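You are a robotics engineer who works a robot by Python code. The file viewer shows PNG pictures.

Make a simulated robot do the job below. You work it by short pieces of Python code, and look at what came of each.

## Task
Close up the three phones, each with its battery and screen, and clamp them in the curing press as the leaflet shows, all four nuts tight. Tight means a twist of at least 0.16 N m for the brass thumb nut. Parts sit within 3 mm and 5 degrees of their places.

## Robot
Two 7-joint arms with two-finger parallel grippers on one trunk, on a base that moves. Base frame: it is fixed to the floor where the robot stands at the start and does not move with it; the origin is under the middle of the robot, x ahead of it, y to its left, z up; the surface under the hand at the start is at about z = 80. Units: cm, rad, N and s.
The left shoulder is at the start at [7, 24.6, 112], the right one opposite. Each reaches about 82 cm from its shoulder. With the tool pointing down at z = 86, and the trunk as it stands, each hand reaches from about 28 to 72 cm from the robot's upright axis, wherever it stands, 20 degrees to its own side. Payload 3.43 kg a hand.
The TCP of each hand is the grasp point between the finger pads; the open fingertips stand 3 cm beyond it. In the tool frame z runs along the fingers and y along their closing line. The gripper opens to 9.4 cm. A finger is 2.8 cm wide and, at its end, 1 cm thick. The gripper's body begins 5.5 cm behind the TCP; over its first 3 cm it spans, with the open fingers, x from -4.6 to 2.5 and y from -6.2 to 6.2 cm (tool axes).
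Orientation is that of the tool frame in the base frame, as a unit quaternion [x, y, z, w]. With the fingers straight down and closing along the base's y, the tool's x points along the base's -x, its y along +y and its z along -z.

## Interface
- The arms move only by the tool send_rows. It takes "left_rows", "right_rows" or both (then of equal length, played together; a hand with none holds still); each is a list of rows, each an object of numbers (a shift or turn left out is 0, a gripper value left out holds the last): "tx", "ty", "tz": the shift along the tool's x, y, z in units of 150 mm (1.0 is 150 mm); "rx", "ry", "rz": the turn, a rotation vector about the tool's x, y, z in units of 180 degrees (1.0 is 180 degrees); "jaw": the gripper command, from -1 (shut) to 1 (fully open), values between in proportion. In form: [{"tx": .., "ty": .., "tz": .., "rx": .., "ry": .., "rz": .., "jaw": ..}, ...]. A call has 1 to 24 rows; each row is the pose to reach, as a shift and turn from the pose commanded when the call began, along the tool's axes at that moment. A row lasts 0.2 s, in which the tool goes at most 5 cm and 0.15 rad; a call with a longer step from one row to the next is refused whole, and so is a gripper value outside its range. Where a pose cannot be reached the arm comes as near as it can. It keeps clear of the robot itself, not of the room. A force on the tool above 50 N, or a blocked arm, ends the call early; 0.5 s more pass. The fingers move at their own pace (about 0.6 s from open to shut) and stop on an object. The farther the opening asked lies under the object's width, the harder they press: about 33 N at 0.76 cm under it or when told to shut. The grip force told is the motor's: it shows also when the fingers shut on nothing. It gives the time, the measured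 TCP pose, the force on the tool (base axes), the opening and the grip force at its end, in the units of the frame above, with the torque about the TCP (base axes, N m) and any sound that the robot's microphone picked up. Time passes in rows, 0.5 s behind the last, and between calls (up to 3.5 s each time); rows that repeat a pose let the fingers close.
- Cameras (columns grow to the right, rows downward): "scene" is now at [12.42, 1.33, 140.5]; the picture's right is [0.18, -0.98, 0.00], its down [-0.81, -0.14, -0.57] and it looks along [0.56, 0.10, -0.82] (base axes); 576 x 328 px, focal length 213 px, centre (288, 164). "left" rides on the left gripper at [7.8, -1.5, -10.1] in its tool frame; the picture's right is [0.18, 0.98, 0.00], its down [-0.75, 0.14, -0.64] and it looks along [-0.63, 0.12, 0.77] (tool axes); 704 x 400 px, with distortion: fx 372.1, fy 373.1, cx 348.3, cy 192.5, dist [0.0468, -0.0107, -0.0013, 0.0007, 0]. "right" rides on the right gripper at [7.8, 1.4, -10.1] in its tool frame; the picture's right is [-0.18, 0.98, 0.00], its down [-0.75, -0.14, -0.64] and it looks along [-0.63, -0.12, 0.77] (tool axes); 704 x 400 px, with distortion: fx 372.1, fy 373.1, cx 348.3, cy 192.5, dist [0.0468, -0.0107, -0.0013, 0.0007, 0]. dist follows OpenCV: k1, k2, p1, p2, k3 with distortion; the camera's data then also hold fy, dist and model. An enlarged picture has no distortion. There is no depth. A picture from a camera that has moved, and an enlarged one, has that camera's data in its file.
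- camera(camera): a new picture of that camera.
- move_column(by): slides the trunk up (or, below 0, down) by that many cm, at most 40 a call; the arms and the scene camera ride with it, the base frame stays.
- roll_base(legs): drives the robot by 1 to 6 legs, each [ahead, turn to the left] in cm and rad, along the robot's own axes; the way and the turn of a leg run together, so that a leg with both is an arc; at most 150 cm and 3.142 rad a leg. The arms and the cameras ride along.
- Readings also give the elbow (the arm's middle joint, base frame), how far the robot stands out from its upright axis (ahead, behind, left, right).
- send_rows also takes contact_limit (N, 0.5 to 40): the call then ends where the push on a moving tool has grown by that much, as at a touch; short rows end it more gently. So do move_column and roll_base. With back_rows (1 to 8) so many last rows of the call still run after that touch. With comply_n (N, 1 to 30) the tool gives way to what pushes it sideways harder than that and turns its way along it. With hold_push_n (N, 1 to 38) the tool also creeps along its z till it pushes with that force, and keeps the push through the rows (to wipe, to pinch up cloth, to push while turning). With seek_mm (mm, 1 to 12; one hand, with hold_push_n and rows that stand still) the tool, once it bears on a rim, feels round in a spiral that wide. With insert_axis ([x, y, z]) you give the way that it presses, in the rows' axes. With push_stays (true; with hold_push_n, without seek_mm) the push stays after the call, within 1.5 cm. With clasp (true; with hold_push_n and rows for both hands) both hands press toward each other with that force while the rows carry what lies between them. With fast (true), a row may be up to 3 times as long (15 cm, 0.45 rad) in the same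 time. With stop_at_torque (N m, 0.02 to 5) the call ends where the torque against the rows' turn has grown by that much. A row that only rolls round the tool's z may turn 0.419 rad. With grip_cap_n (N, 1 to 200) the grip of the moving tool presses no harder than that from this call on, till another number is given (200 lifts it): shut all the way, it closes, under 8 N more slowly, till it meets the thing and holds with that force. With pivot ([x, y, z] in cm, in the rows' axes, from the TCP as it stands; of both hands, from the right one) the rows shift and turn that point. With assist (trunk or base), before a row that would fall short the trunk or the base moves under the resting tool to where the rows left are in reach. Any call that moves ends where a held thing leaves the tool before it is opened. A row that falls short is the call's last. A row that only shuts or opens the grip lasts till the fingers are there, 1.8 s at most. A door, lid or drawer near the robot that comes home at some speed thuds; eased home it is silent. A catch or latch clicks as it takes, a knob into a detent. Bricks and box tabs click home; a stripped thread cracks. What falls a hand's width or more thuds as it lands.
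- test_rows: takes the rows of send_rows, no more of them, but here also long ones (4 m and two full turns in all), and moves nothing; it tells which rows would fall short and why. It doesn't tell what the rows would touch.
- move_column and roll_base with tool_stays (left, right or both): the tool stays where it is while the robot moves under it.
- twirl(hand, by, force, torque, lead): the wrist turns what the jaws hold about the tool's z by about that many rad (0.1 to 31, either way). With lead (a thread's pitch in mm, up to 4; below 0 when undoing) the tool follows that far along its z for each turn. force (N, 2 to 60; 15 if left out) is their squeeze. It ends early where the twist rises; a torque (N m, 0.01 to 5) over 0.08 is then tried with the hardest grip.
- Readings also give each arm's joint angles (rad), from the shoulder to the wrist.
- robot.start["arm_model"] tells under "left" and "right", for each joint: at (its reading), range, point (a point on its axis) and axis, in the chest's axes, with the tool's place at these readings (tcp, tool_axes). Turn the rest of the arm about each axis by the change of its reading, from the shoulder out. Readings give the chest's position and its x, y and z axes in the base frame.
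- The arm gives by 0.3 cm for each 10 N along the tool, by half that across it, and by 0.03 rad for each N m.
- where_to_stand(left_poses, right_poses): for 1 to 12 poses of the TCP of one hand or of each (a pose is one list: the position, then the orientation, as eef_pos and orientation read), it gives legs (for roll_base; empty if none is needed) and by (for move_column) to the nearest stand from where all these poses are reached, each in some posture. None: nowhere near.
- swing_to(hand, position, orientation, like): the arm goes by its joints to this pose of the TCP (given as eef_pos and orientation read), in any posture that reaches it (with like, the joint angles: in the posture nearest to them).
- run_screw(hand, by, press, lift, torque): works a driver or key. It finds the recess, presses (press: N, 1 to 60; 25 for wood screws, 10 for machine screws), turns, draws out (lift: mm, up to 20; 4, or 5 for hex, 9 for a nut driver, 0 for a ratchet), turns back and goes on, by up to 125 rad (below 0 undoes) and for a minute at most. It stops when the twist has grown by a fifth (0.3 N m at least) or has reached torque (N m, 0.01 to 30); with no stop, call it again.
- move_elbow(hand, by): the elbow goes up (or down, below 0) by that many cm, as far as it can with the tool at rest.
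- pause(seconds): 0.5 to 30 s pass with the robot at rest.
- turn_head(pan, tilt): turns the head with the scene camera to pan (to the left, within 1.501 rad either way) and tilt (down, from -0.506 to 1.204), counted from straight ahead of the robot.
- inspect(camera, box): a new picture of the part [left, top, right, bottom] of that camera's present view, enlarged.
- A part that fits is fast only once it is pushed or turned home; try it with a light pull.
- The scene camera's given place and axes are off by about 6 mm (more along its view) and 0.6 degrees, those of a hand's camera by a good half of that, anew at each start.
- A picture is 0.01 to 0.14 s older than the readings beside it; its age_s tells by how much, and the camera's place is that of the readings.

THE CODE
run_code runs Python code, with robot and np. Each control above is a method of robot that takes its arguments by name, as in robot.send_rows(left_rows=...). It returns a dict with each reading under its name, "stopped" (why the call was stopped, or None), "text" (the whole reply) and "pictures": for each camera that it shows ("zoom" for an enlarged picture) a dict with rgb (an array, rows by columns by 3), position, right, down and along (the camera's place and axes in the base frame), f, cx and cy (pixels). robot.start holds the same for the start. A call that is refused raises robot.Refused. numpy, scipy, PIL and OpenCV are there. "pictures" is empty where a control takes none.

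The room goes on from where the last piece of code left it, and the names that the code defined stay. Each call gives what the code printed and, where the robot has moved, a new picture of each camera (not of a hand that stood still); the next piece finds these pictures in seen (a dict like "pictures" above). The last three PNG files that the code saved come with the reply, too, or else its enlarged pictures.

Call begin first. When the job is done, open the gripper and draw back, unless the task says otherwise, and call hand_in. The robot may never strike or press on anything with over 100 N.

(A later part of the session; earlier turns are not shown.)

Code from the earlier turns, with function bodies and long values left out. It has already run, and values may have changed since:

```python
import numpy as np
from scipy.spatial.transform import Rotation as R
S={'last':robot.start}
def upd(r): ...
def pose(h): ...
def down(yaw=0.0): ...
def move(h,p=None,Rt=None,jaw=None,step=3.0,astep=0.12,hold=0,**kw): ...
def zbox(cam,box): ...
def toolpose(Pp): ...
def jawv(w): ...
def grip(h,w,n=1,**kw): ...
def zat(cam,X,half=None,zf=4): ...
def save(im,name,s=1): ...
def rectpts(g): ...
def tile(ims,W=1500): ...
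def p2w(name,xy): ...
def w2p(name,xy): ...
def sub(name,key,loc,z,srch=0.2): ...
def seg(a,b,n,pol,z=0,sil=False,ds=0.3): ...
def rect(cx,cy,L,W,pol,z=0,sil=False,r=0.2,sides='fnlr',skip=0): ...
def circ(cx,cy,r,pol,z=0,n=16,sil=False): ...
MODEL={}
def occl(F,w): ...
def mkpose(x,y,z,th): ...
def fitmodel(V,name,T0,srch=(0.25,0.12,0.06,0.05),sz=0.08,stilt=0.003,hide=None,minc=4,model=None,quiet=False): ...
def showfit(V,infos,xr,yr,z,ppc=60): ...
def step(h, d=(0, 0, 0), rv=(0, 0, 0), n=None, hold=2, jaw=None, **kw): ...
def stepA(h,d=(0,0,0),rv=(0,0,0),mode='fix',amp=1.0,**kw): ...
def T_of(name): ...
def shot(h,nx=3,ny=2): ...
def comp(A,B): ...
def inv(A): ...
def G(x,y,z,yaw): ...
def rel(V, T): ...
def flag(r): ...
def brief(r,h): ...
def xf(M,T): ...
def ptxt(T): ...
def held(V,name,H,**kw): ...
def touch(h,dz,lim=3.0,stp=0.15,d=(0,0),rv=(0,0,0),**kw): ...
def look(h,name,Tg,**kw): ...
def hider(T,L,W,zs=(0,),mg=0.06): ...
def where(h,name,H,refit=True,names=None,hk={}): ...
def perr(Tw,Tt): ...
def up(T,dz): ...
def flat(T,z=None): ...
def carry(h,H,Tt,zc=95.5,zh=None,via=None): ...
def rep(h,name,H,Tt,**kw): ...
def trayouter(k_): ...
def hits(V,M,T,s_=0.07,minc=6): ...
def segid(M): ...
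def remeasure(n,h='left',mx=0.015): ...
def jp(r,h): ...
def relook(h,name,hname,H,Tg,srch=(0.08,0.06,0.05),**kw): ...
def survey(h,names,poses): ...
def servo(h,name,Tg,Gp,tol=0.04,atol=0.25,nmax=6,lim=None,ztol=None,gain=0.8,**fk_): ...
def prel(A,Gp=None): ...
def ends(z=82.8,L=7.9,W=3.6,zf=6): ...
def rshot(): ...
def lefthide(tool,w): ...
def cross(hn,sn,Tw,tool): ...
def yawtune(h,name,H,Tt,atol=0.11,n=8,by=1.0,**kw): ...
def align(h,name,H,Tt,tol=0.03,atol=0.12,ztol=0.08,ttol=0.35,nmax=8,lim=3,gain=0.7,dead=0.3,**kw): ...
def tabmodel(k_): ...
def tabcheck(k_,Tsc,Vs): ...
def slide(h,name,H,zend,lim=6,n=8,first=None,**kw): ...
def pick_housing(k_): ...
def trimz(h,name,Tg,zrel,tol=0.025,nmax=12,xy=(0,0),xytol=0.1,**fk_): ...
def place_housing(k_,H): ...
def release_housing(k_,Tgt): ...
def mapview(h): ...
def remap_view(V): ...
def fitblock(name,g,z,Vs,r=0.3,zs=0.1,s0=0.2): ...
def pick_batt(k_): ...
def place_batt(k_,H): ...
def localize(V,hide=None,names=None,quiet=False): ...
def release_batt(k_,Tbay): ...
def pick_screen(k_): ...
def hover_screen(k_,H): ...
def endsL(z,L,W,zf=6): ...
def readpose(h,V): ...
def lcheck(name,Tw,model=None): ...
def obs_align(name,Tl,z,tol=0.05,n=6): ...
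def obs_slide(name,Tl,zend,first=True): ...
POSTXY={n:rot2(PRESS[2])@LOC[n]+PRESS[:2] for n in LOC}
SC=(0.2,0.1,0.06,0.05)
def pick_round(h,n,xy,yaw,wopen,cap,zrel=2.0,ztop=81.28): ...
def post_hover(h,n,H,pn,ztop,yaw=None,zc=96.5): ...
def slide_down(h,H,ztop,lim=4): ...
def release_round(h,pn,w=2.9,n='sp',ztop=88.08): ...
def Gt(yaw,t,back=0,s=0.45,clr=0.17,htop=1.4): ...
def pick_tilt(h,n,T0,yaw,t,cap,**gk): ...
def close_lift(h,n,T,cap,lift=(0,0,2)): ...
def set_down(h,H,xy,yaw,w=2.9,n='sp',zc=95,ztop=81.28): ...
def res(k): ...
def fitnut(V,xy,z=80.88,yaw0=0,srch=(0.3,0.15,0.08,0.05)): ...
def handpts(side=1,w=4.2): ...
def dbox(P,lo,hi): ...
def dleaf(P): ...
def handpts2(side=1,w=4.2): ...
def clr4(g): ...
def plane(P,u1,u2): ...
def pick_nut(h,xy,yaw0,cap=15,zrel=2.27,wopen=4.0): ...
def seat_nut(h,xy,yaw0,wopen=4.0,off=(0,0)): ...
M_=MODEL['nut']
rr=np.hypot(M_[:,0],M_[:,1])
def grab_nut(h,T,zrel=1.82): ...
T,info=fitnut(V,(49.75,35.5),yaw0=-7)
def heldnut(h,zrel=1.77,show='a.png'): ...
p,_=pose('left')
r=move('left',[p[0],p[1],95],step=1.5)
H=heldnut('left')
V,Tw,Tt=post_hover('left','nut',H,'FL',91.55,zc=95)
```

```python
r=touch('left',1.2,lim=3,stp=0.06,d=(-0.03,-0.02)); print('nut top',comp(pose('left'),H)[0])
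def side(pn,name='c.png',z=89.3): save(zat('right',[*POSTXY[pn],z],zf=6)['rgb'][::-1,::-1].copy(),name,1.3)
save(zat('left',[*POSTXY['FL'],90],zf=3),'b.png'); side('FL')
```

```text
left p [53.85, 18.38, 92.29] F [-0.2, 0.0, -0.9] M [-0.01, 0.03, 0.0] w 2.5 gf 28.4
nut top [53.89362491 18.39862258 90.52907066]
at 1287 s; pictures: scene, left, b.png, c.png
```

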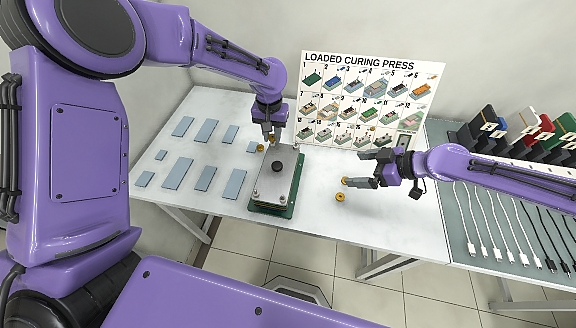

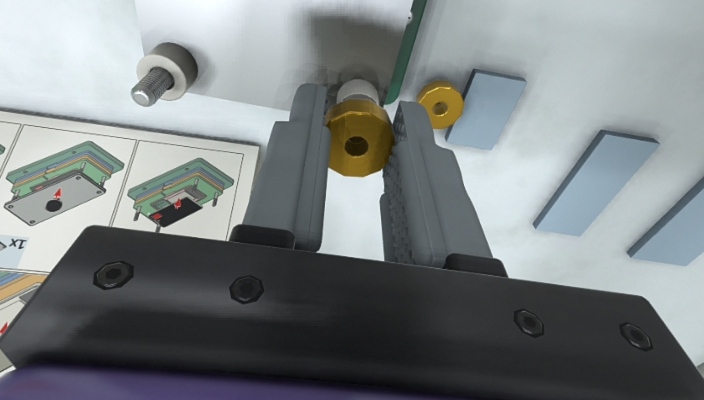

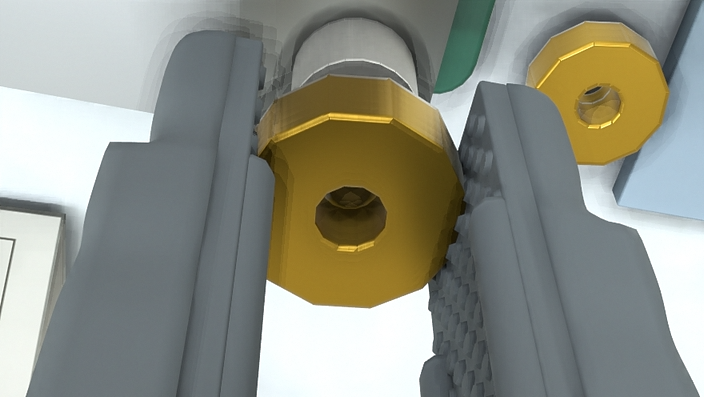

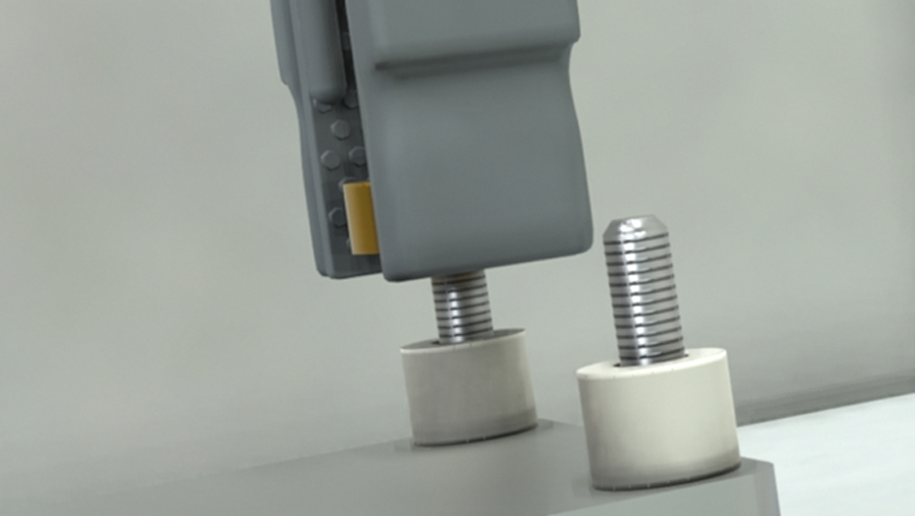

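```python
r=upd(robot.pause(seconds=1.5)); brief(r,'left')
r=touch('left',0.4,lim=3,stp=0.04); print('nut top',comp(pose('left'),H)[0]); flag(r)
r=upd(robot.pause(seconds=1.0)); brief(r,'left')
save(zat('left',[*POSTXY['FL'],90],zf=4),'b.png'); side('FL')
```

```text
left p [53.86, 18.38, 92.29] F [-0.4, -0.3, 0.0] M [0.01, 0.02, 0.0] w 2.5 gf 28.7
STOPPED: stopped in row 7 (left hand): the force on the tool changed by as much as was asked; the commanded pose now li
left p [53.87, 18.28, 91.86] F [0.5, 0.3, -2.3] M [0.04, -0.04, 0.04] w 2.5 gf 28.7
nut top [53.91714386 18.2987212  90.0991624 ]
STOPPED: stopped in row 7 (left hand): the force on the tool changed by as much as was asked; the commanded pose now li
left p [53.87, 18.27, 91.86] F [-0.5, 1.2, -1.9] M [0.03, -0.05, 0.0] w 2.5 gf 28.3
at 1292 s; pictures: scene, left, b.png, c.png
```

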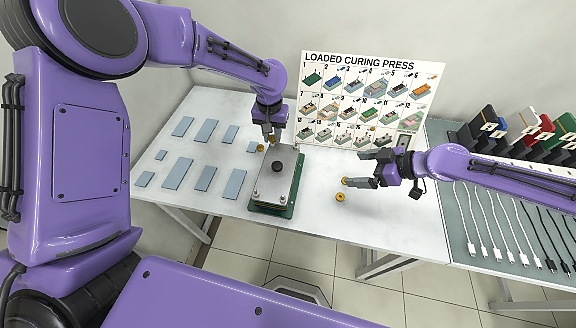

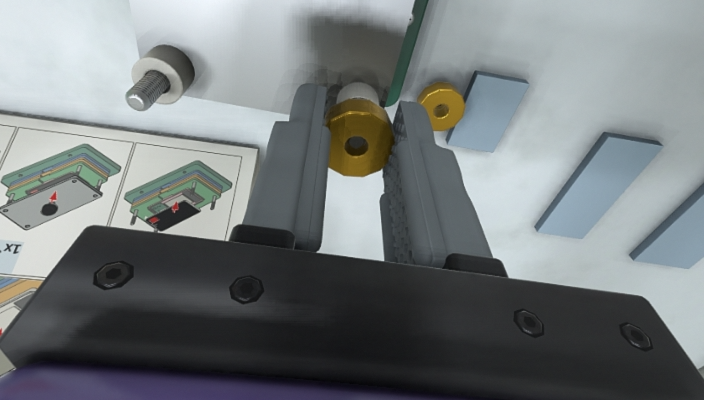

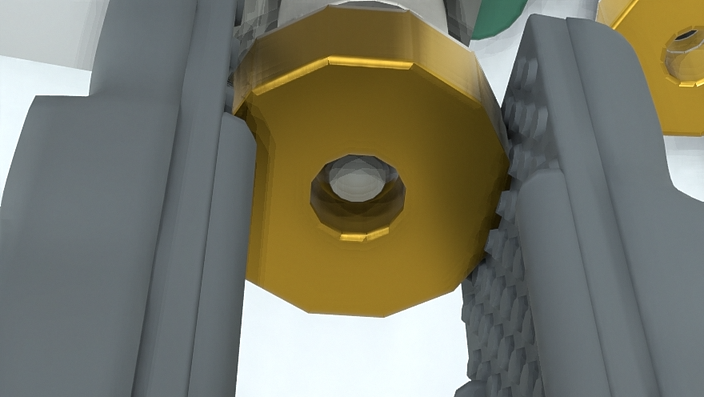

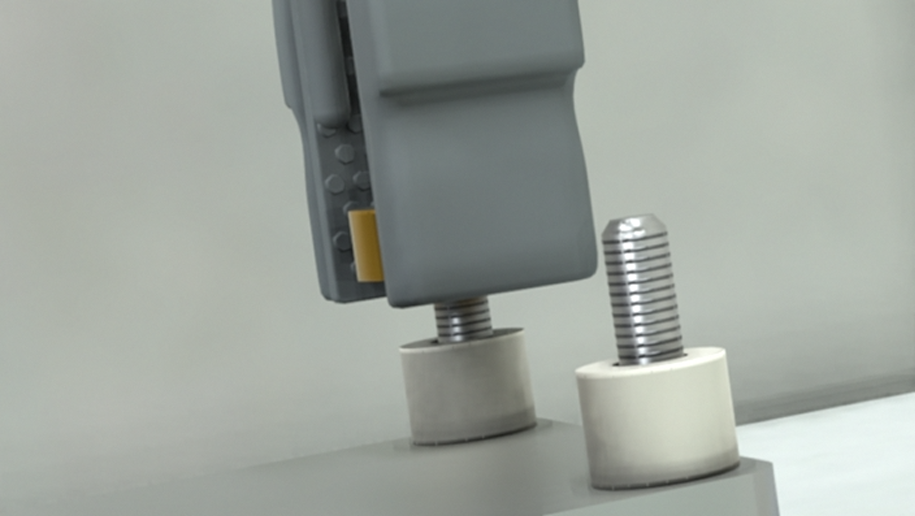

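```python
r=upd(robot.twirl(hand='left',by=6.28,force=25,torque=0.07,lead=1.25)); print(r['text'])
save(zat('left',[*POSTXY['FL'],90],zf=3),'b.png'); side('FL')
```

```text
time_s: 1309.6
left_eef_pos: [53.86, 18.25, 91.84]
left_orientation: [1.0, 0.029, -0.003, -0.004]
left_wrist_force: [0.1, -0.7, -0.2]
left_mean force: [0.01, -0.33, -0.55]
left_moment: [-0.04, 0.01, 0.05]
left_gripper_width: 3.94
left_gripper_force: 0.1
left_joint angles: [2.197, 0.471, 0.677, 1.616, -0.614, -1.258, -2.011]
left_elbow: [29.55, 36.61, 125.88]
right_eef_pos: [48.67, -9.54, 91.07]
right_orientation: [-0.558, 0.723, 0.25, 0.322]
right_wrist_force: [0.5, 0.3, 0.1]
right_mean force: [-0.04, 0.06, 0.14]
right_moment: [-0.01, 0.0, -0.01]
right_gripper_width: 9.4
right_gripper_force: 0.1
right_joint angles: [2.004, 0.918, 0.829, 1.995, -0.642, -0.463, -0.803]
right_elbow: [25.45, -46.21, 118.29]
trunk travel left (down, up): [-69.8, 14.2]
robot x, y, heading: [-0.03, -0.17, 0.008]
stands out: [64.4, 27.2, 44.0, 54.2]
chest position: [-0.12, -0.03, 111.91]
chest axes: [[1.0, 0.0029, -0.0002], [-0.0029, 1.0, 0.0], [0.0002, 0.0, 1.0]]
head pan, tilt: [0.25, 0.979]
fingers rolled: 6.283
strokes: 3
at 1310 s; pictures: scene, left, b.png, c.png
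```

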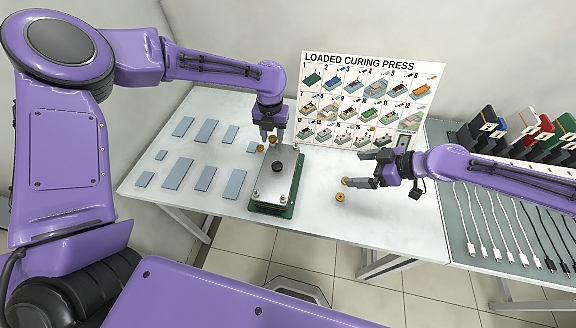

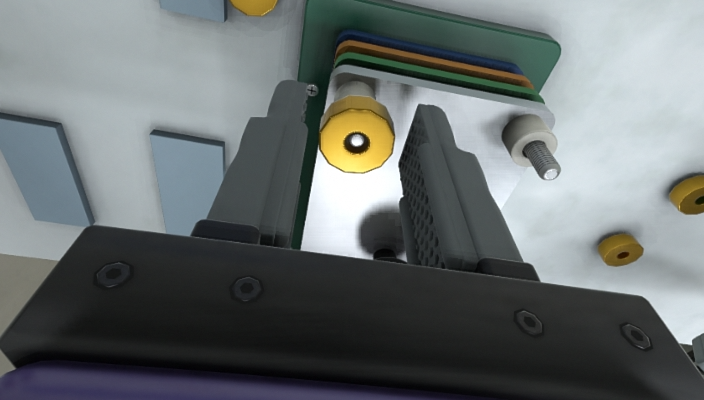

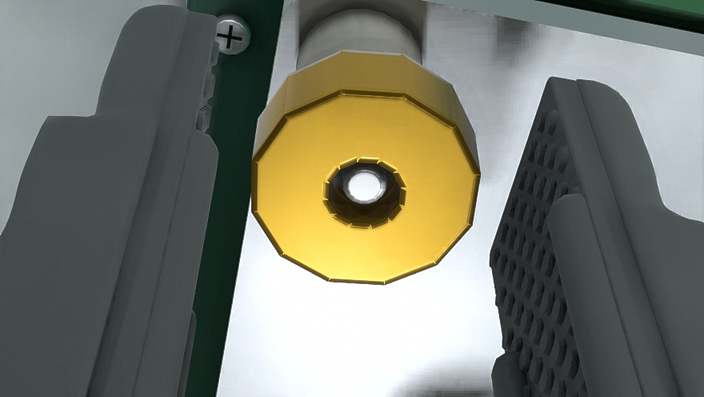

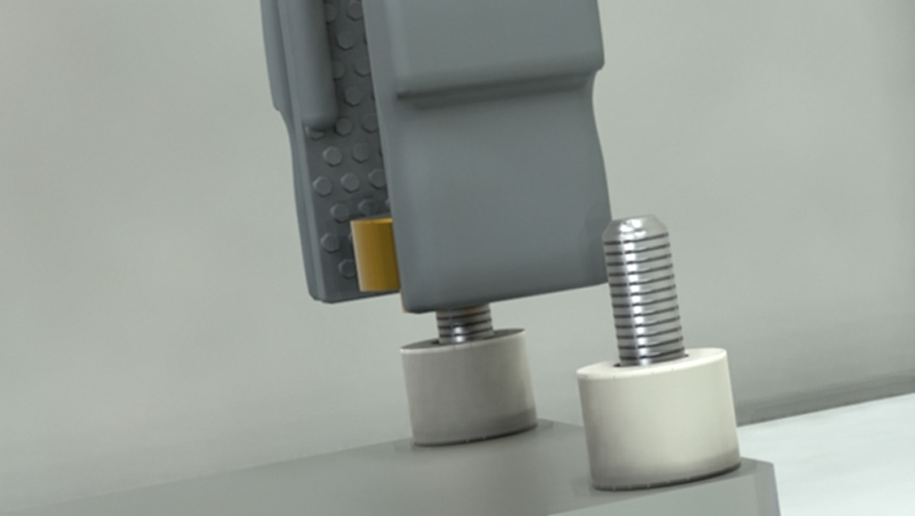

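```python
def nut_on_post(h,pn,z,V=None,show=None):
    V=V or shot(h); best=None; p=pose(h)[0]
    for y_ in(-10,0,10):
        T,info=fitmodel(V,'nut',mkpose(*POSTXY[pn],z,y_),srch=(0.3,0.15,0.08,0.05),sz=0.06,stilt=0.001,quiet=True)
        if info is None: continue
        sc=np.exp(-(info['e']/0.015)**2).sum()
        if best is None or sc>best[0]: best=(sc,T,info)
    sc,T,info=best; off=toolpose(V['full'])[0]-T[0]
    print('nut',T[0].round(3),'yaw',T[1].as_euler('ZYX',degrees=True)[0].round(1),'tool-nut',off.round(3),'score',round(sc,1),'/',info['ok'].sum())
    if show: c=T[0]; save(showfit(V,[info],(c[0]-2.2,c[0]+2.2),(c[1]-2.2,c[1]+2.2),c[2],140),show)
    return T,off
def centre_on(h,pn,z,zrel=1.5,n=5):
    for it in range(n):
        T,off=nut_on_post(h,pn,z); e=np.array([0,0,zrel])-off
        if np.abs(e[:2]).max()<0.06 and abs(e[2])<0.15: break
        r=step(h,e*(1 if np.abs(e).max()>0.3 else 0.7),contact_limit=4)
        if r['stopped']: break
    return T
T=centre_on('left','FL',90.0)
def tw(h,by,force,torque,lead=1.25):
    r=upd(robot.twirl(hand=h,by=by,force=force,torque=torque,lead=lead)); flag(r); brief(r,h); jp(r,h); return r
r=tw('left',31,25,0.07)
save(zat('left',[*POSTXY['FL'],89.5],zf=3),'b.png'); side('FL')
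```

```text
nut [53.964 18.336 90.017] yaw 10.3 tool-nut [-0.108 -0.042  1.706] score 26.6 / 60
nut [53.755 18.298 90.005] yaw 10.0 tool-nut [0.066 0.012 1.768] score 19.6 / 60
nut [53.814 18.284 90.001] yaw 10.3 tool-nut [0.027 0.083 1.465] score 16.1 / 56
nut [53.766 18.394 89.996] yaw -13.4 tool-nut [-0.008 -0.044  1.591] score 16.8 / 60
STOPPED: the twist at the wrist rose to the torque asked for
  >> fingers rolled: 18.361
  >> strokes: 8
  >> stopped: the twist at the wrist rose to the torque asked for
left p [53.99, 18.18, 91.15] F [-0.5, 0.1, -0.4] M [-0.01, -0.01, -0.02] w 3.93 gf 0.0
  q [2.368, 0.124, 0.288, 1.607, -0.129, -0.984, -1.133] elbow [29.08, 27.46, 130.17] out [60.1, 27.2, 33.5, 54.2]
at 1384 s; pictures: scene, left, b.png, c.png
```

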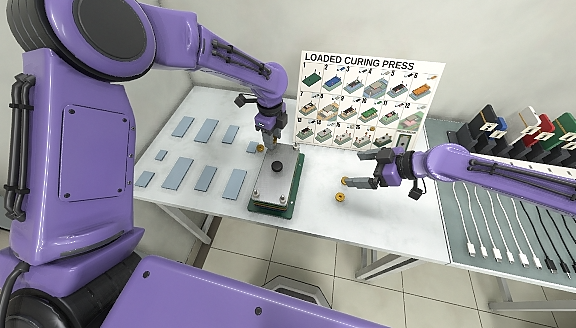

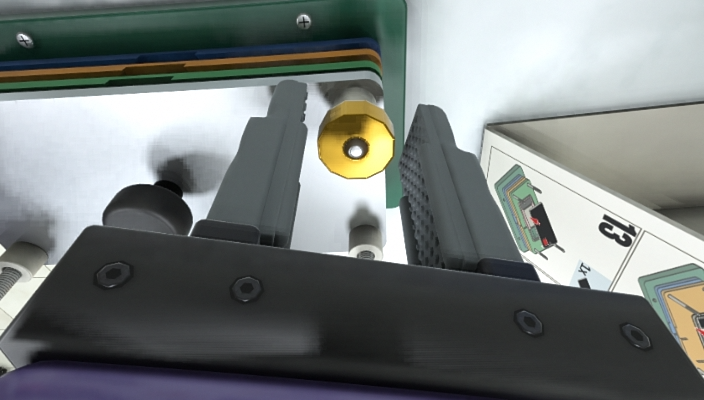

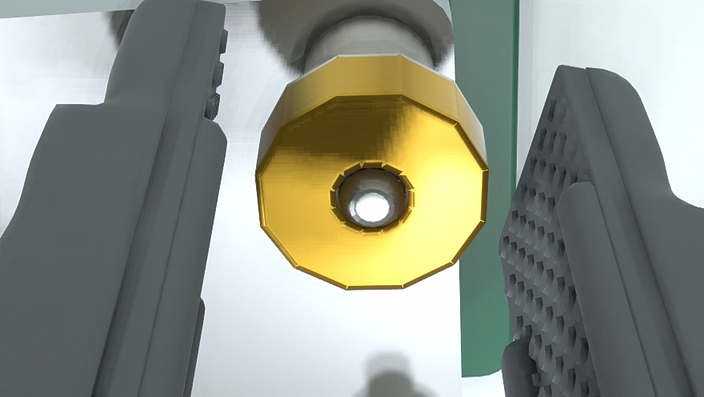

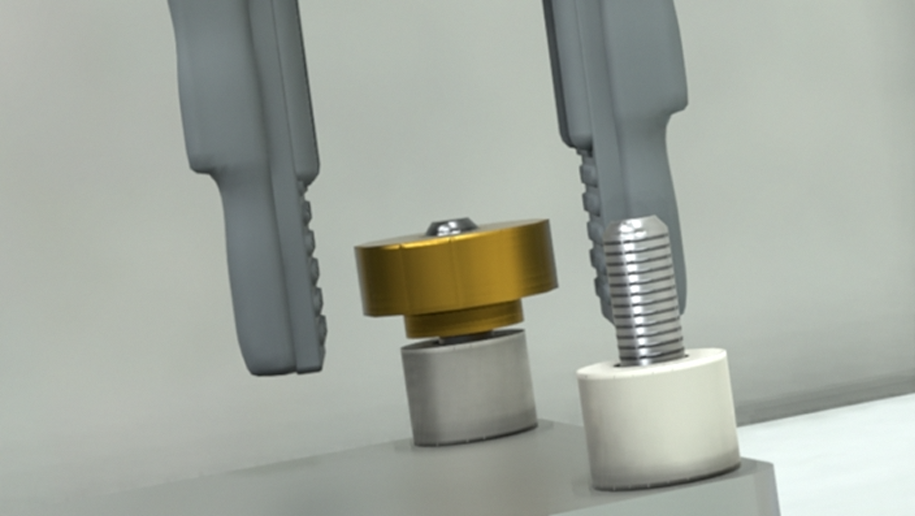

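```python
T=centre_on('left','FL',89.63,n=3)
r=tw('left',6.5,25,0.1)
side('FL')
```

```text
nut [54.014 18.514 89.626] yaw 0.1 tool-nut [ 0.092 -0.073  1.402] score 22.3 / 60
nut [53.781 18.527 89.603] yaw 0.3 tool-nut [-0.07  -0.154  1.417] score 27.9 / 58
nut [53.812 18.351 89.586] yaw -0.4 tool-nut [0.07  0.168 1.686] score 23.3 / 60
STOPPED: the twist at the wrist rose to the torque asked for
  >> fingers rolled: 0.175
  >> strokes: 2
  >> stopped: the twist at the wrist rose to the torque asked for
left p [53.83, 18.43, 91.12] F [-0.2, 0.1, -0.6] M [0.02, 0.0, -0.03] w 4.15 gf 0.0
  q [2.354, 0.162, 0.325, 1.609, -0.197, -1.0, -1.283] elbow [29.31, 28.39, 130.15] out [60.2, 27.2, 34.8, 54.2]
at 1397 s; pictures: scene, left, c.png
```

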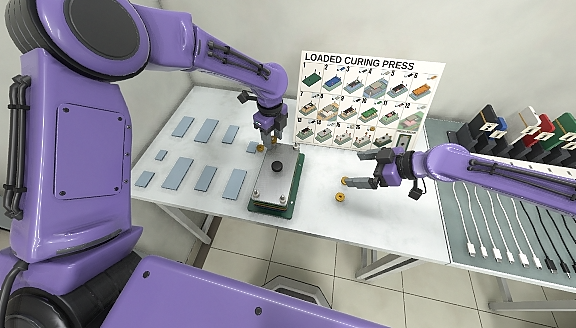

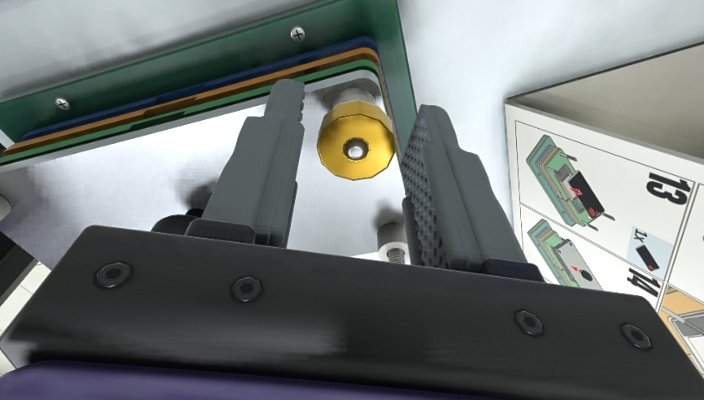

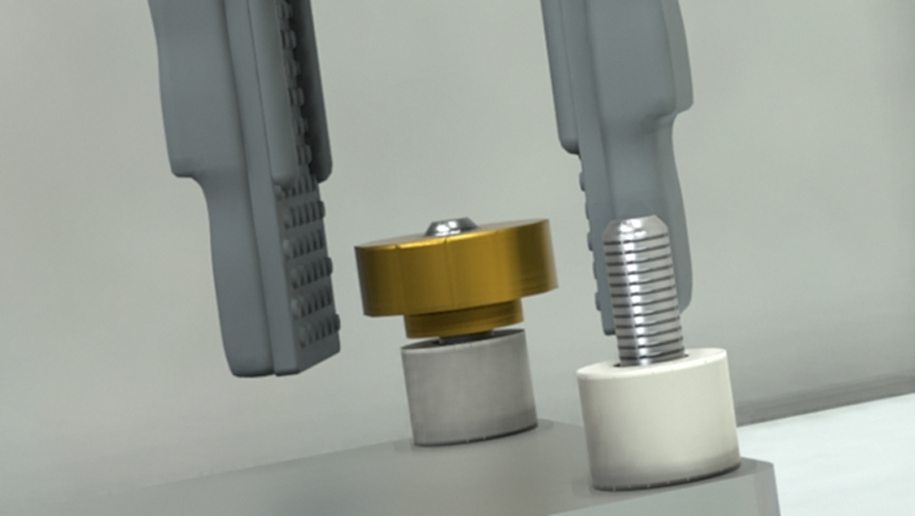

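```python
import re
def meanM(h,n=4):
    M=[];F=[]
    for i in range(n):
        r=upd(robot.pause(seconds=0.5)); M.append(r[h+'_moment']); F.append(r.get(h+'_mean force',r[h+'_wrist_force']))
    return np.mean(F,0).round(2),np.mean(M,0).round(3)
print(r.keys())
print('free',meanM('left'))
r=grip('left',0,3,grip_cap_n=200); r=grip('left',0,2); brief(r,'left'); print('shut',meanM('left'))
ims=[zbox('left',[268,90,444,190])['rgb']]
for i in range(3):
    r=step('left',rv=(0,0,-0.04),n=1,hold=2); print(i,meanM('left',3),r['left_joint angles'][6],r['left_gripper_width']); ims.append(zbox('left',[268,90,444,190])['rgb'])
    if abs(r['left_moment'][2])>0.14: break
while len(ims)<4: ims.append(ims[-1]*0)
save(np.vstack([np.hstack(ims[:2]),np.hstack(ims[2:])]),'a.png'); side('FL')
```

```text
dict_keys(['stopped', 'text', 'time_s', 'left_eef_pos', 'left_orientation', 'left_wrist_force', 'left_mean force', 'left_moment', 'left_gripper_width', 'left_gripper_force', 'left_joint angles', 'left_elbow', 'right_eef_pos', 'right_orientation', 'right_wrist_force', 'right_mean force', 'right_moment', 'right_gripper_width', 'right_gripper_force', 'right_joint angles', 'right_elbow', 'trunk travel left (down, up)', 'robot x, y, heading', 'stands out', 'chest position', 'chest axes', 'head pan, tilt', 'fingers rolled', 'strokes', 'pictures'])
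free (array([-0.06,  0.03, -0.1 ]), array([-0.005, -0.008, -0.015]))
left p [53.81, 18.44, 91.12] F [-0.7, 1.2, 1.8] M [0.0, 0.01, 0.04] w 2.53 gf 33.0
shut (array([-0.96,  0.47,  0.14]), array([-0.005,  0.002,  0.002]))
0 (array([-0.45,  0.18,  0.14]), array([0.017, 0.02 , 0.137])) -1.306 2.53
1 (array([-0.44,  0.29,  0.25]), array([0.013, 0.02 , 0.167])) -1.333 2.53
at 1407 s; pictures: scene, left, a.png, c.png
```

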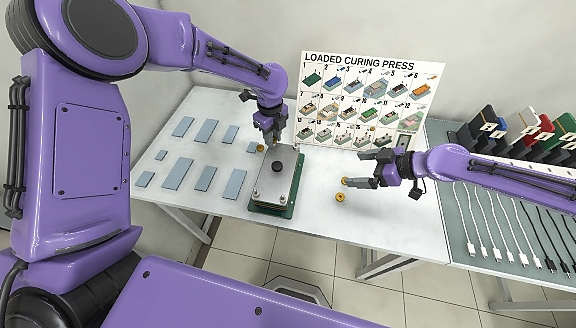

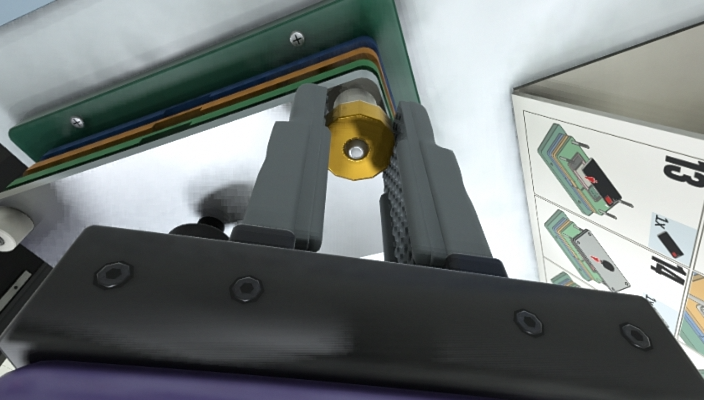

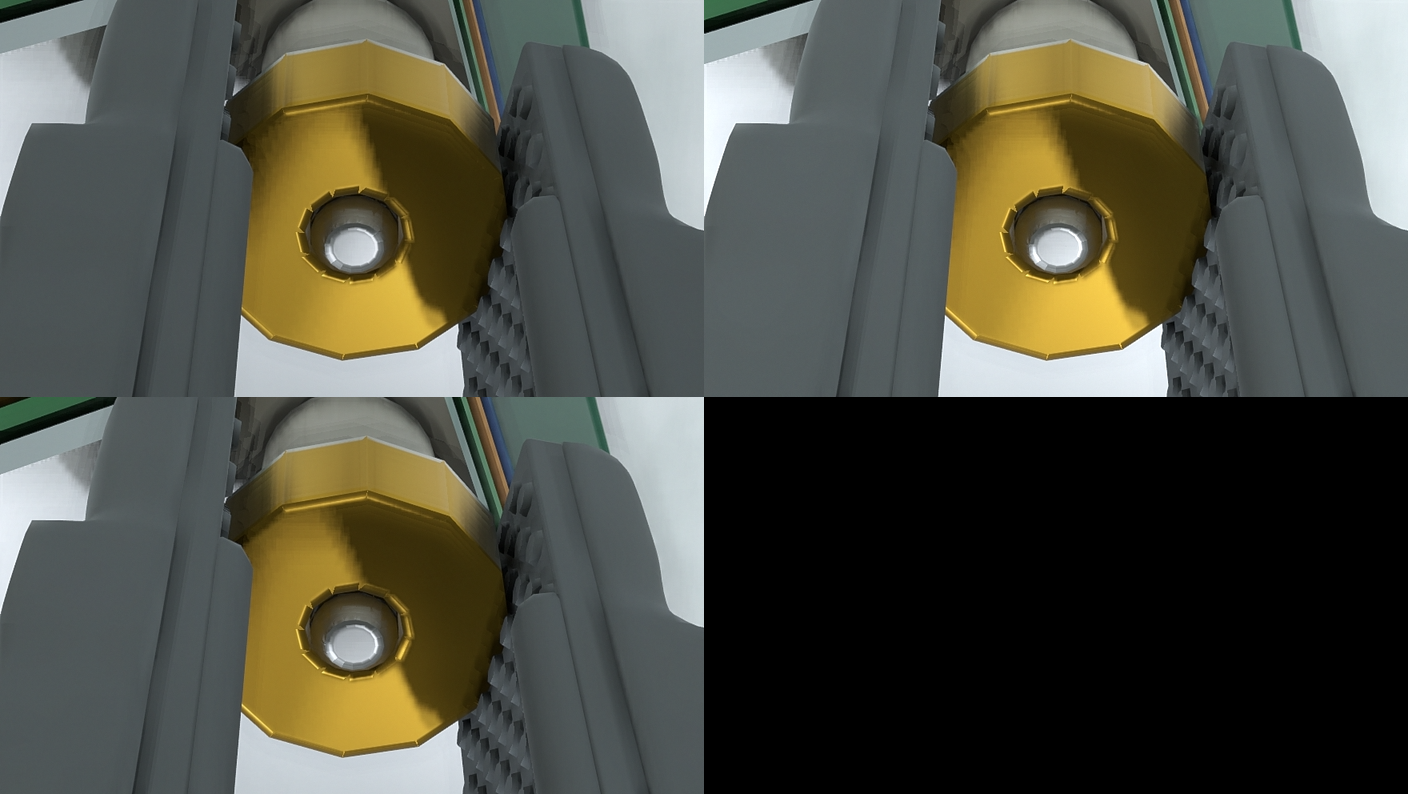

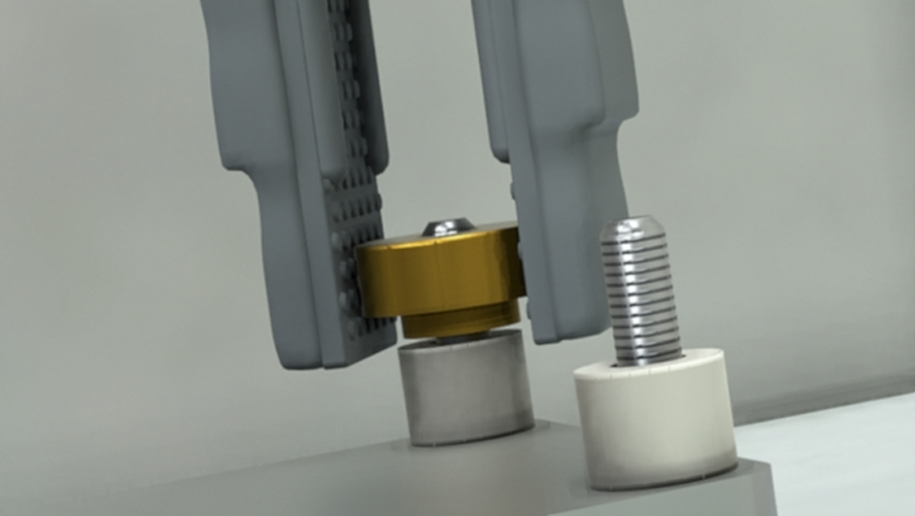

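```python
r=grip('left',4.0,3); r=step('left',(0,0,5),n=5,hold=1,contact_limit=4)
r=move('right',[47,-27,99],step=2.5)
p,Rt=pose('left'); r=move('left',[50,16,98],down(-50),astep=0.14); r=move('left',[46,5,98],down(3),astep=0.14); jp(r,'left')
def pick_nut(h,xy,yaw0,wopen=3.9):
    p,Rt=pose(h)
    r=move(h,[xy[0],xy[1],max(p[2],95)],down(yaw0),jaw=jawv(wopen)); r=move(h,[xy[0],xy[1],87.2],hold=1,step=2,contact_limit=4); jp(r,h)
    V=shot(h); T,info=fitnut(V,xy,yaw0=yaw0,srch=(0.45,0.25,0.12,0.06))
    yw=T[1].as_euler('ZYX',degrees=True)[0]; tp=toolpose(V['full'])
    r=step(h,T[0]+[0,0,3.7]-tp[0],rv=(down(yw)*tp[1].inv()).as_rotvec(),contact_limit=3)
    for it in range(9):
        V=shot(h); T,info=fitnut(V,T[0][:2],yaw0=yw); off=toolpose(V['full'])[0]-T[0]; print('   off',off.round(3))
        e=np.array([0,0,1.84])-off
        if np.abs(e[:2]).max()<0.06 and abs(e[2])<0.09 or it==8: break
        if it==0: e[2]+=0.25
        e[:2]*=np.abs(e[:2])>0.035
        r=step(h,e*(1 if np.abs(e).max()>0.3 else 0.6),contact_limit=3)
    r=grip(h,0,2,grip_cap_n=15); r=grip(h,0,2,grip_cap_n=200); r=grip(h,0,2); brief(r,h)
    H1=heldnut(h,zrel=off[2])
    r=step(h,(0,0,0.8),n=3,hold=2); r=upd(robot.pause(seconds=2)); brief(r,h)
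    H2=heldnut(h,zrel=off[2]); return H2
H=pick_nut('left',(43.8,-5.9),3)
```

```text
q [2.714, -0.243, 0.403, 1.78, 0.316, -1.019, 0.754] elbow [20.73, 16.73, 136.21] out [53.6, 27.2, 31.2, 59.9]
  q [2.253, -0.248, 0.696, 1.573, -0.302, -0.934, 1.34] elbow [29.88, 15.7, 127.38] out [53.6, 27.2, 31.2, 59.9]
nut [43.594 -5.967 81.328] yaw 2.9 score 52.6 / 60
nut [43.5   -5.904 81.365] yaw 2.8 score 44.0 / 60
   off [-0.048 -0.052  3.805]
nut [43.595 -5.96  81.36 ] yaw 2.7 score 46.4 / 60
   off [ 0.068 -0.123  1.963]
nut [43.618 -5.739 81.337] yaw 2.7 score 47.2 / 60
   off [ 0.06  -0.039  1.932]
nut [43.682 -5.867 81.361] yaw 8.8 score 25.8 / 60
   off [-0.072  0.012  2.001]
nut [43.687 -5.863 81.351] yaw 10.2 score 25.2 / 60
   off [-0.065  0.009  2.013]
nut [43.663 -5.97  81.379] yaw 2.7 score 45.5 / 60
   off [0.049 0.01  1.735]
nut [43.663 -5.973 81.38 ] yaw 2.7 score 46.5 / 60
   off [ 0.058 -0.007  1.713]
nut [43.658 -5.901 81.385] yaw 2.5 score 42.8 / 60
   off [ 0.074 -0.027  1.81 ]
nut [43.655 -5.902 81.384] yaw 2.5 score 43.8 / 60
   off [ 0.066 -0.026  1.81 ]
left p [43.59, -6.01, 83.27] F [0.0, -0.3, -0.3] M [0.04, -0.01, 0.01] w 2.49 gf 33.5
held pos [-0.028 0.013 1.807] rot [-0.00 -0.00 1.74] score 36.0 / 43
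left p [43.58, -5.84, 84.13] F [0.0, 0.7, 0.1] M [0.02, -0.01, 0.01] w 2.49 gf 32.9
held pos [-0.027 0.015 1.802] rot [-0.00 0.00 1.61] score 32.3 / 43
at 1437 s; pictures: scene, right, left, a.png
```

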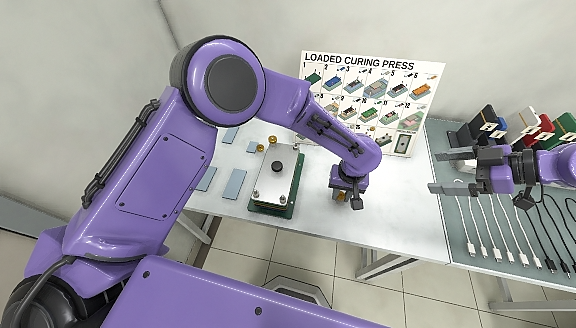

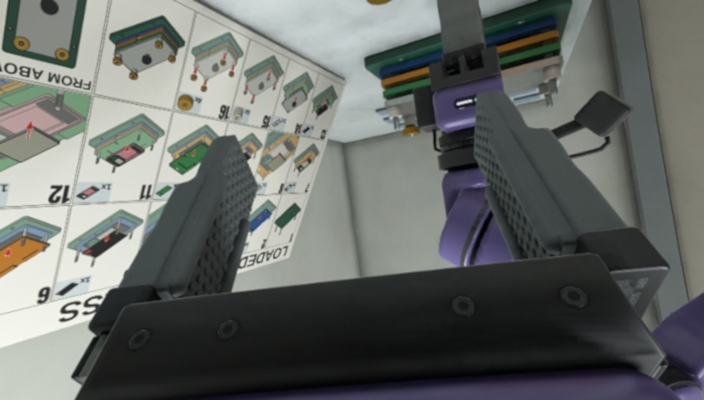

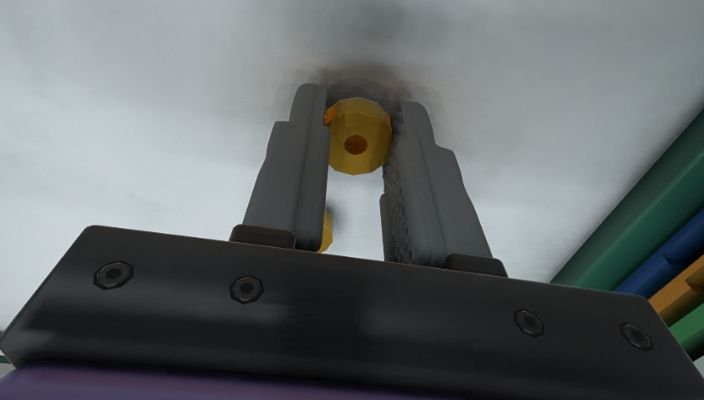

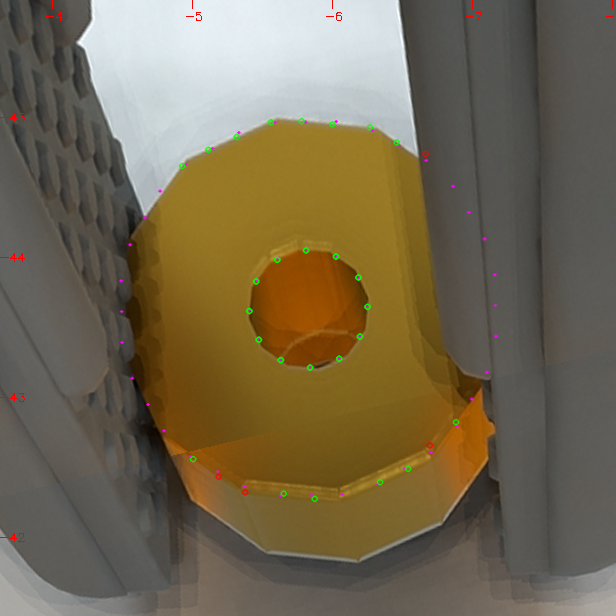

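```python
def lift_checked(h,H):
    z0=inv(H)[0][2]
    for z in(86.5,90,94.5):
        p,_=pose(h); r=move(h,[p[0],p[1],z],step=1.2,hold=1); H1=heldnut(h,zrel=z0); print('w',r[h+'_gripper_width'])
        if r['stopped'] or np.abs(inv(H1)[0]-inv(H)[0]).max()>0.12: print('SLIP?'); return None
    return H1
H1=lift_checked('left',H)
if H1 is not None:
    H=H1; V,Tw,Tt=post_hover('left','nut',H,'NR',91.55,zc=94.5); jp(S['last'],'left'); brief(S['last'],'left')
    save(zat('left',[*POSTXY['NR'],90],zf=3),'b.png')
```

```text
held pos [-0.030 0.016 1.799] rot [-0.00 -0.00 2.42] score 32.3 / 42
w 2.49
held pos [-0.027 0.014 1.804] rot [-0.00 -0.00 2.21] score 31.7 / 43
w 2.49
held pos [-0.024 0.014 1.801] rot [-0.01 -0.00 2.61] score 28.9 / 43
w 2.49
[2.667, 0.286, 0.639, 2.264, -0.497, -0.908, 1.41] [22.0, 31.34, 136.0]
  vis [-0.139  0.069  1.292] [-0.1   0.09 -0.27] read [-0.12  0.09  1.3 ] map (87, array([0.011, 0.004, 0.011]))
  vis [-0.067 -0.043 -0.022] [-0.15  0.08 -0.28] read [ 0.   -0.08  0.07] map (84, array([0.015, 0.004, 0.01 ]))
  vis [ 0.037  0.005 -0.047] [-0.16  0.09 -0.26] read [ 0.06 -0.   -0.08] map (85, array([0.013, 0.004, 0.01 ]))
  q [2.635, 0.258, 0.625, 2.257, -0.531, -0.86, 1.408] elbow [22.57, 30.17, 135.81] out [53.6, 27.2, 37.4, 59.9]
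left p [35.53, 9.9, 93.26] F [-0.4, 0.7, -0.5] M [0.01, 0.01, -0.01] w 2.49 gf 33.1
at 1445 s; pictures: scene, left, a.png, b.png
```

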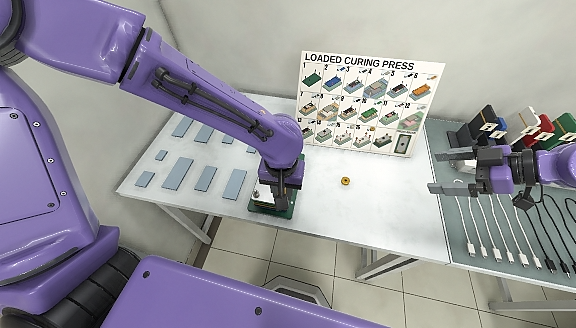

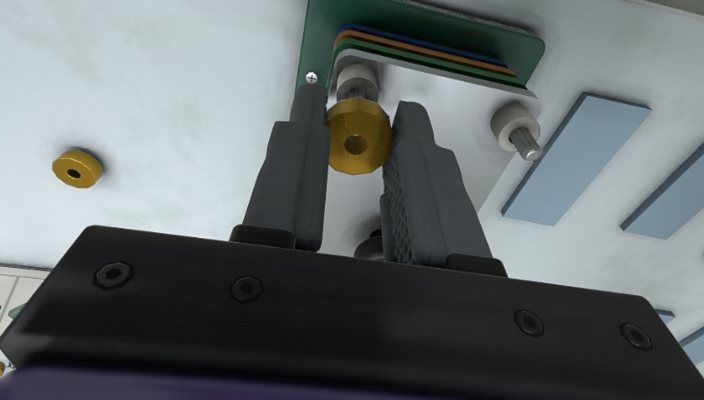

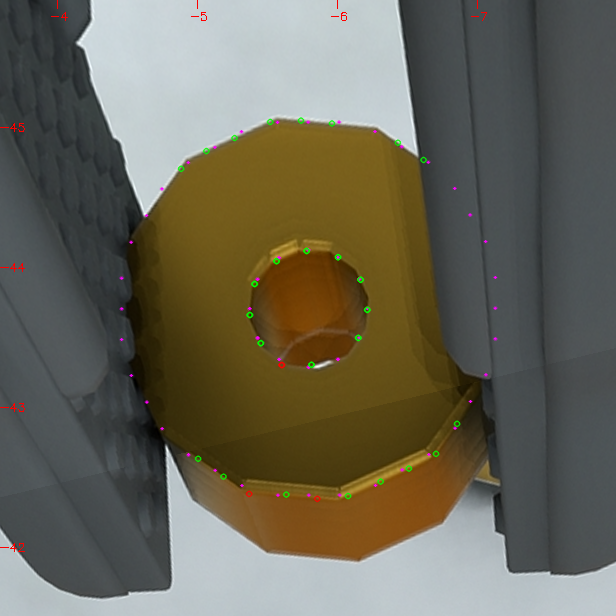

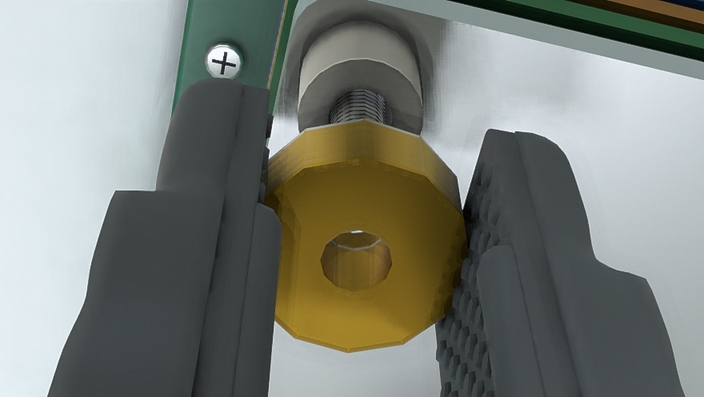

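```python
r=move('right',[37,-13,91],down(92)*R.from_euler('y',-48,degrees=True),step=2); jp(r,'right')
def nut_down(h,H):
    r=touch(h,1.0,lim=3,stp=0.07); print('nut top',comp(pose(h),H)[0])
    if not r['stopped']:
        r=touch(h,0.7,lim=3,stp=0.04); print('nut top',comp(pose(h),H)[0])
    r=upd(robot.pause(seconds=1)); brief(r,h); return r
r=nut_down('left',H)
save(zat('left',[*POSTXY['NR'],90],zf=4),'b.png'); side('NR')
```

```text
q [2.075, 1.269, 0.763, 2.286, -0.689, -0.768, -0.92] elbow [17.3, -51.58, 115.07] out [43.4, 27.2, 37.4, 59.1]
STOPPED: stopped in row 5 (left hand): the force on the tool changed by as much as was asked; the commanded pose now li
left p [35.54, 9.87, 93.13] F [-0.5, -0.1, 0.1] M [-0.02, 0.0, -0.01] w 2.49 gf 33.7
nut top [35.56119912  9.85329943 91.32894886]
left p [35.55, 9.87, 93.13] F [-1.7, 0.6, 0.2] M [0.04, 0.0, 0.01] w 2.49 gf 33.1
at 1450 s; pictures: scene, right, b.png, c.png
```

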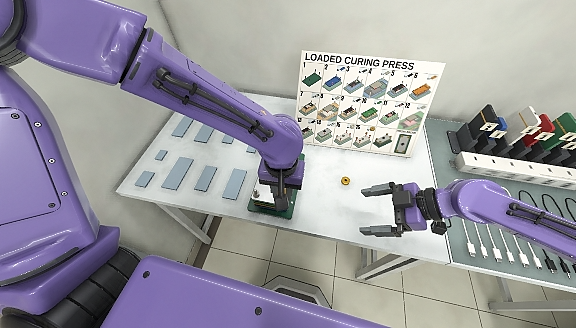

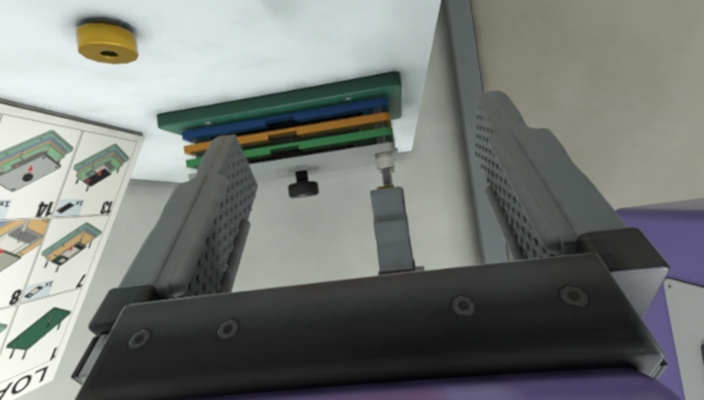

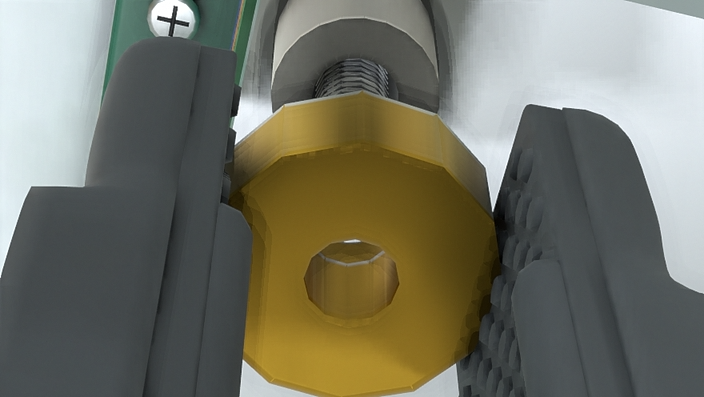

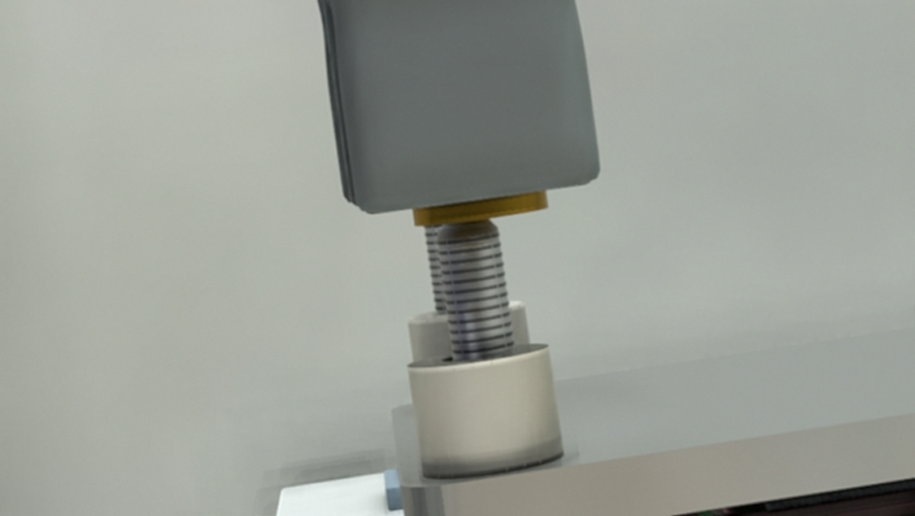

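```python
r=step('left',(-0.15,0,0.05),hold=2); brief(r,'left'); side('NR','a.png')
r=nut_down('left',H)
save(zat('left',[*POSTXY['NR'],90],zf=4),'b.png'); side('NR')
```

```text
left p [35.46, 9.97, 93.21] F [0.2, 0.6, -0.3] M [-0.01, 0.02, 0.0] w 2.49 gf 32.8
STOPPED: stopped in row 4 (left hand): the force on the tool changed by as much as was asked; the commanded pose now li
left p [35.38, 9.89, 93.03] F [0.2, 0.0, 0.5] M [-0.06, 0.02, 0.01] w 2.49 gf 32.9
nut top [35.40102982  9.87689716 91.22891711]
left p [35.36, 9.86, 93.03] F [-0.1, 0.4, -0.5] M [-0.01, 0.01, 0.01] w 2.49 gf 33.0
at 1453 s; pictures: scene, a.png, b.png, c.png
```

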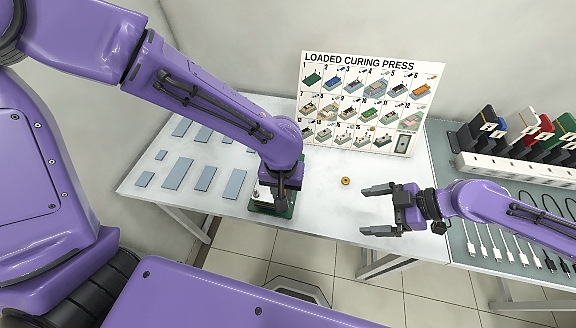

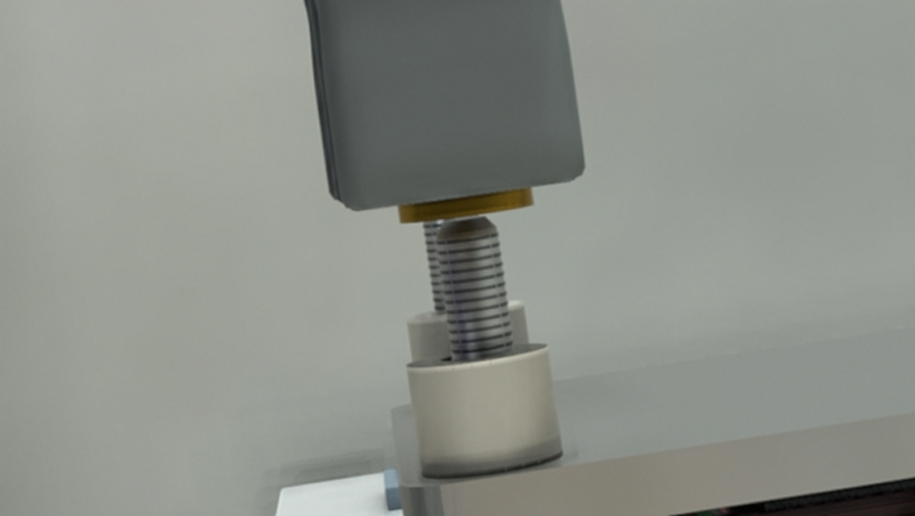

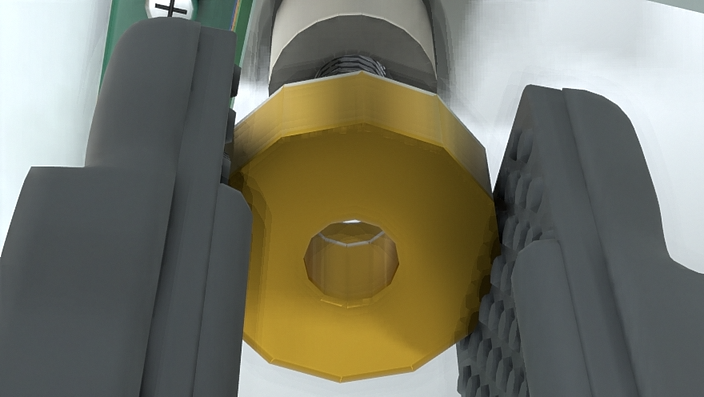

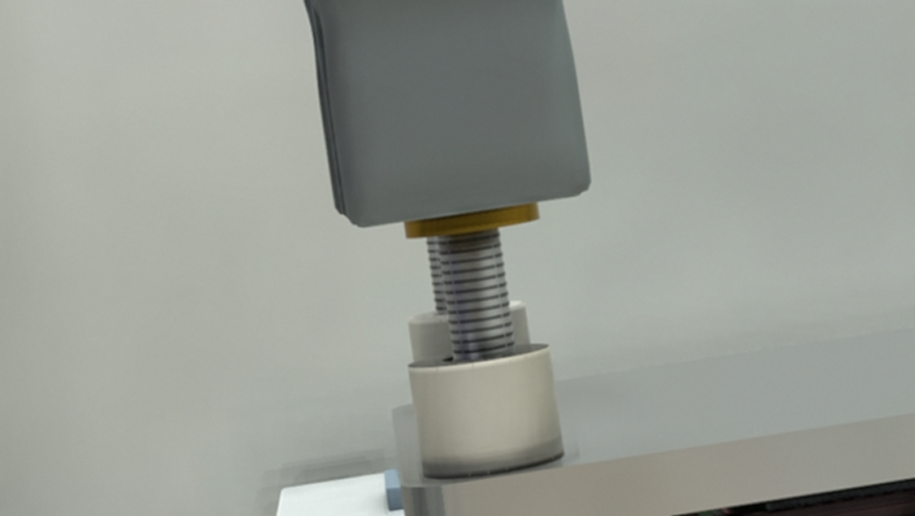

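```python
r=touch('left',0.5,lim=5,stp=0.04); print('nut top',comp(pose('left'),H)[0]); print(meanM('left',2))
save(zat('left',[*POSTXY['NR'],90],zf=4),'b.png'); side('NR')
```

```text
left p [35.29, 9.99, 92.71] F [-0.1, -0.4, -0.2] M [0.03, -0.01, -0.01] w 2.49 gf 32.8
nut top [35.32525104  9.98117176 90.90911329]
(array([-0.06, -0.15, -0.43]), array([-0.005, -0.03 ,  0.005]))
at 1457 s; pictures: scene, left, b.png, c.png
```

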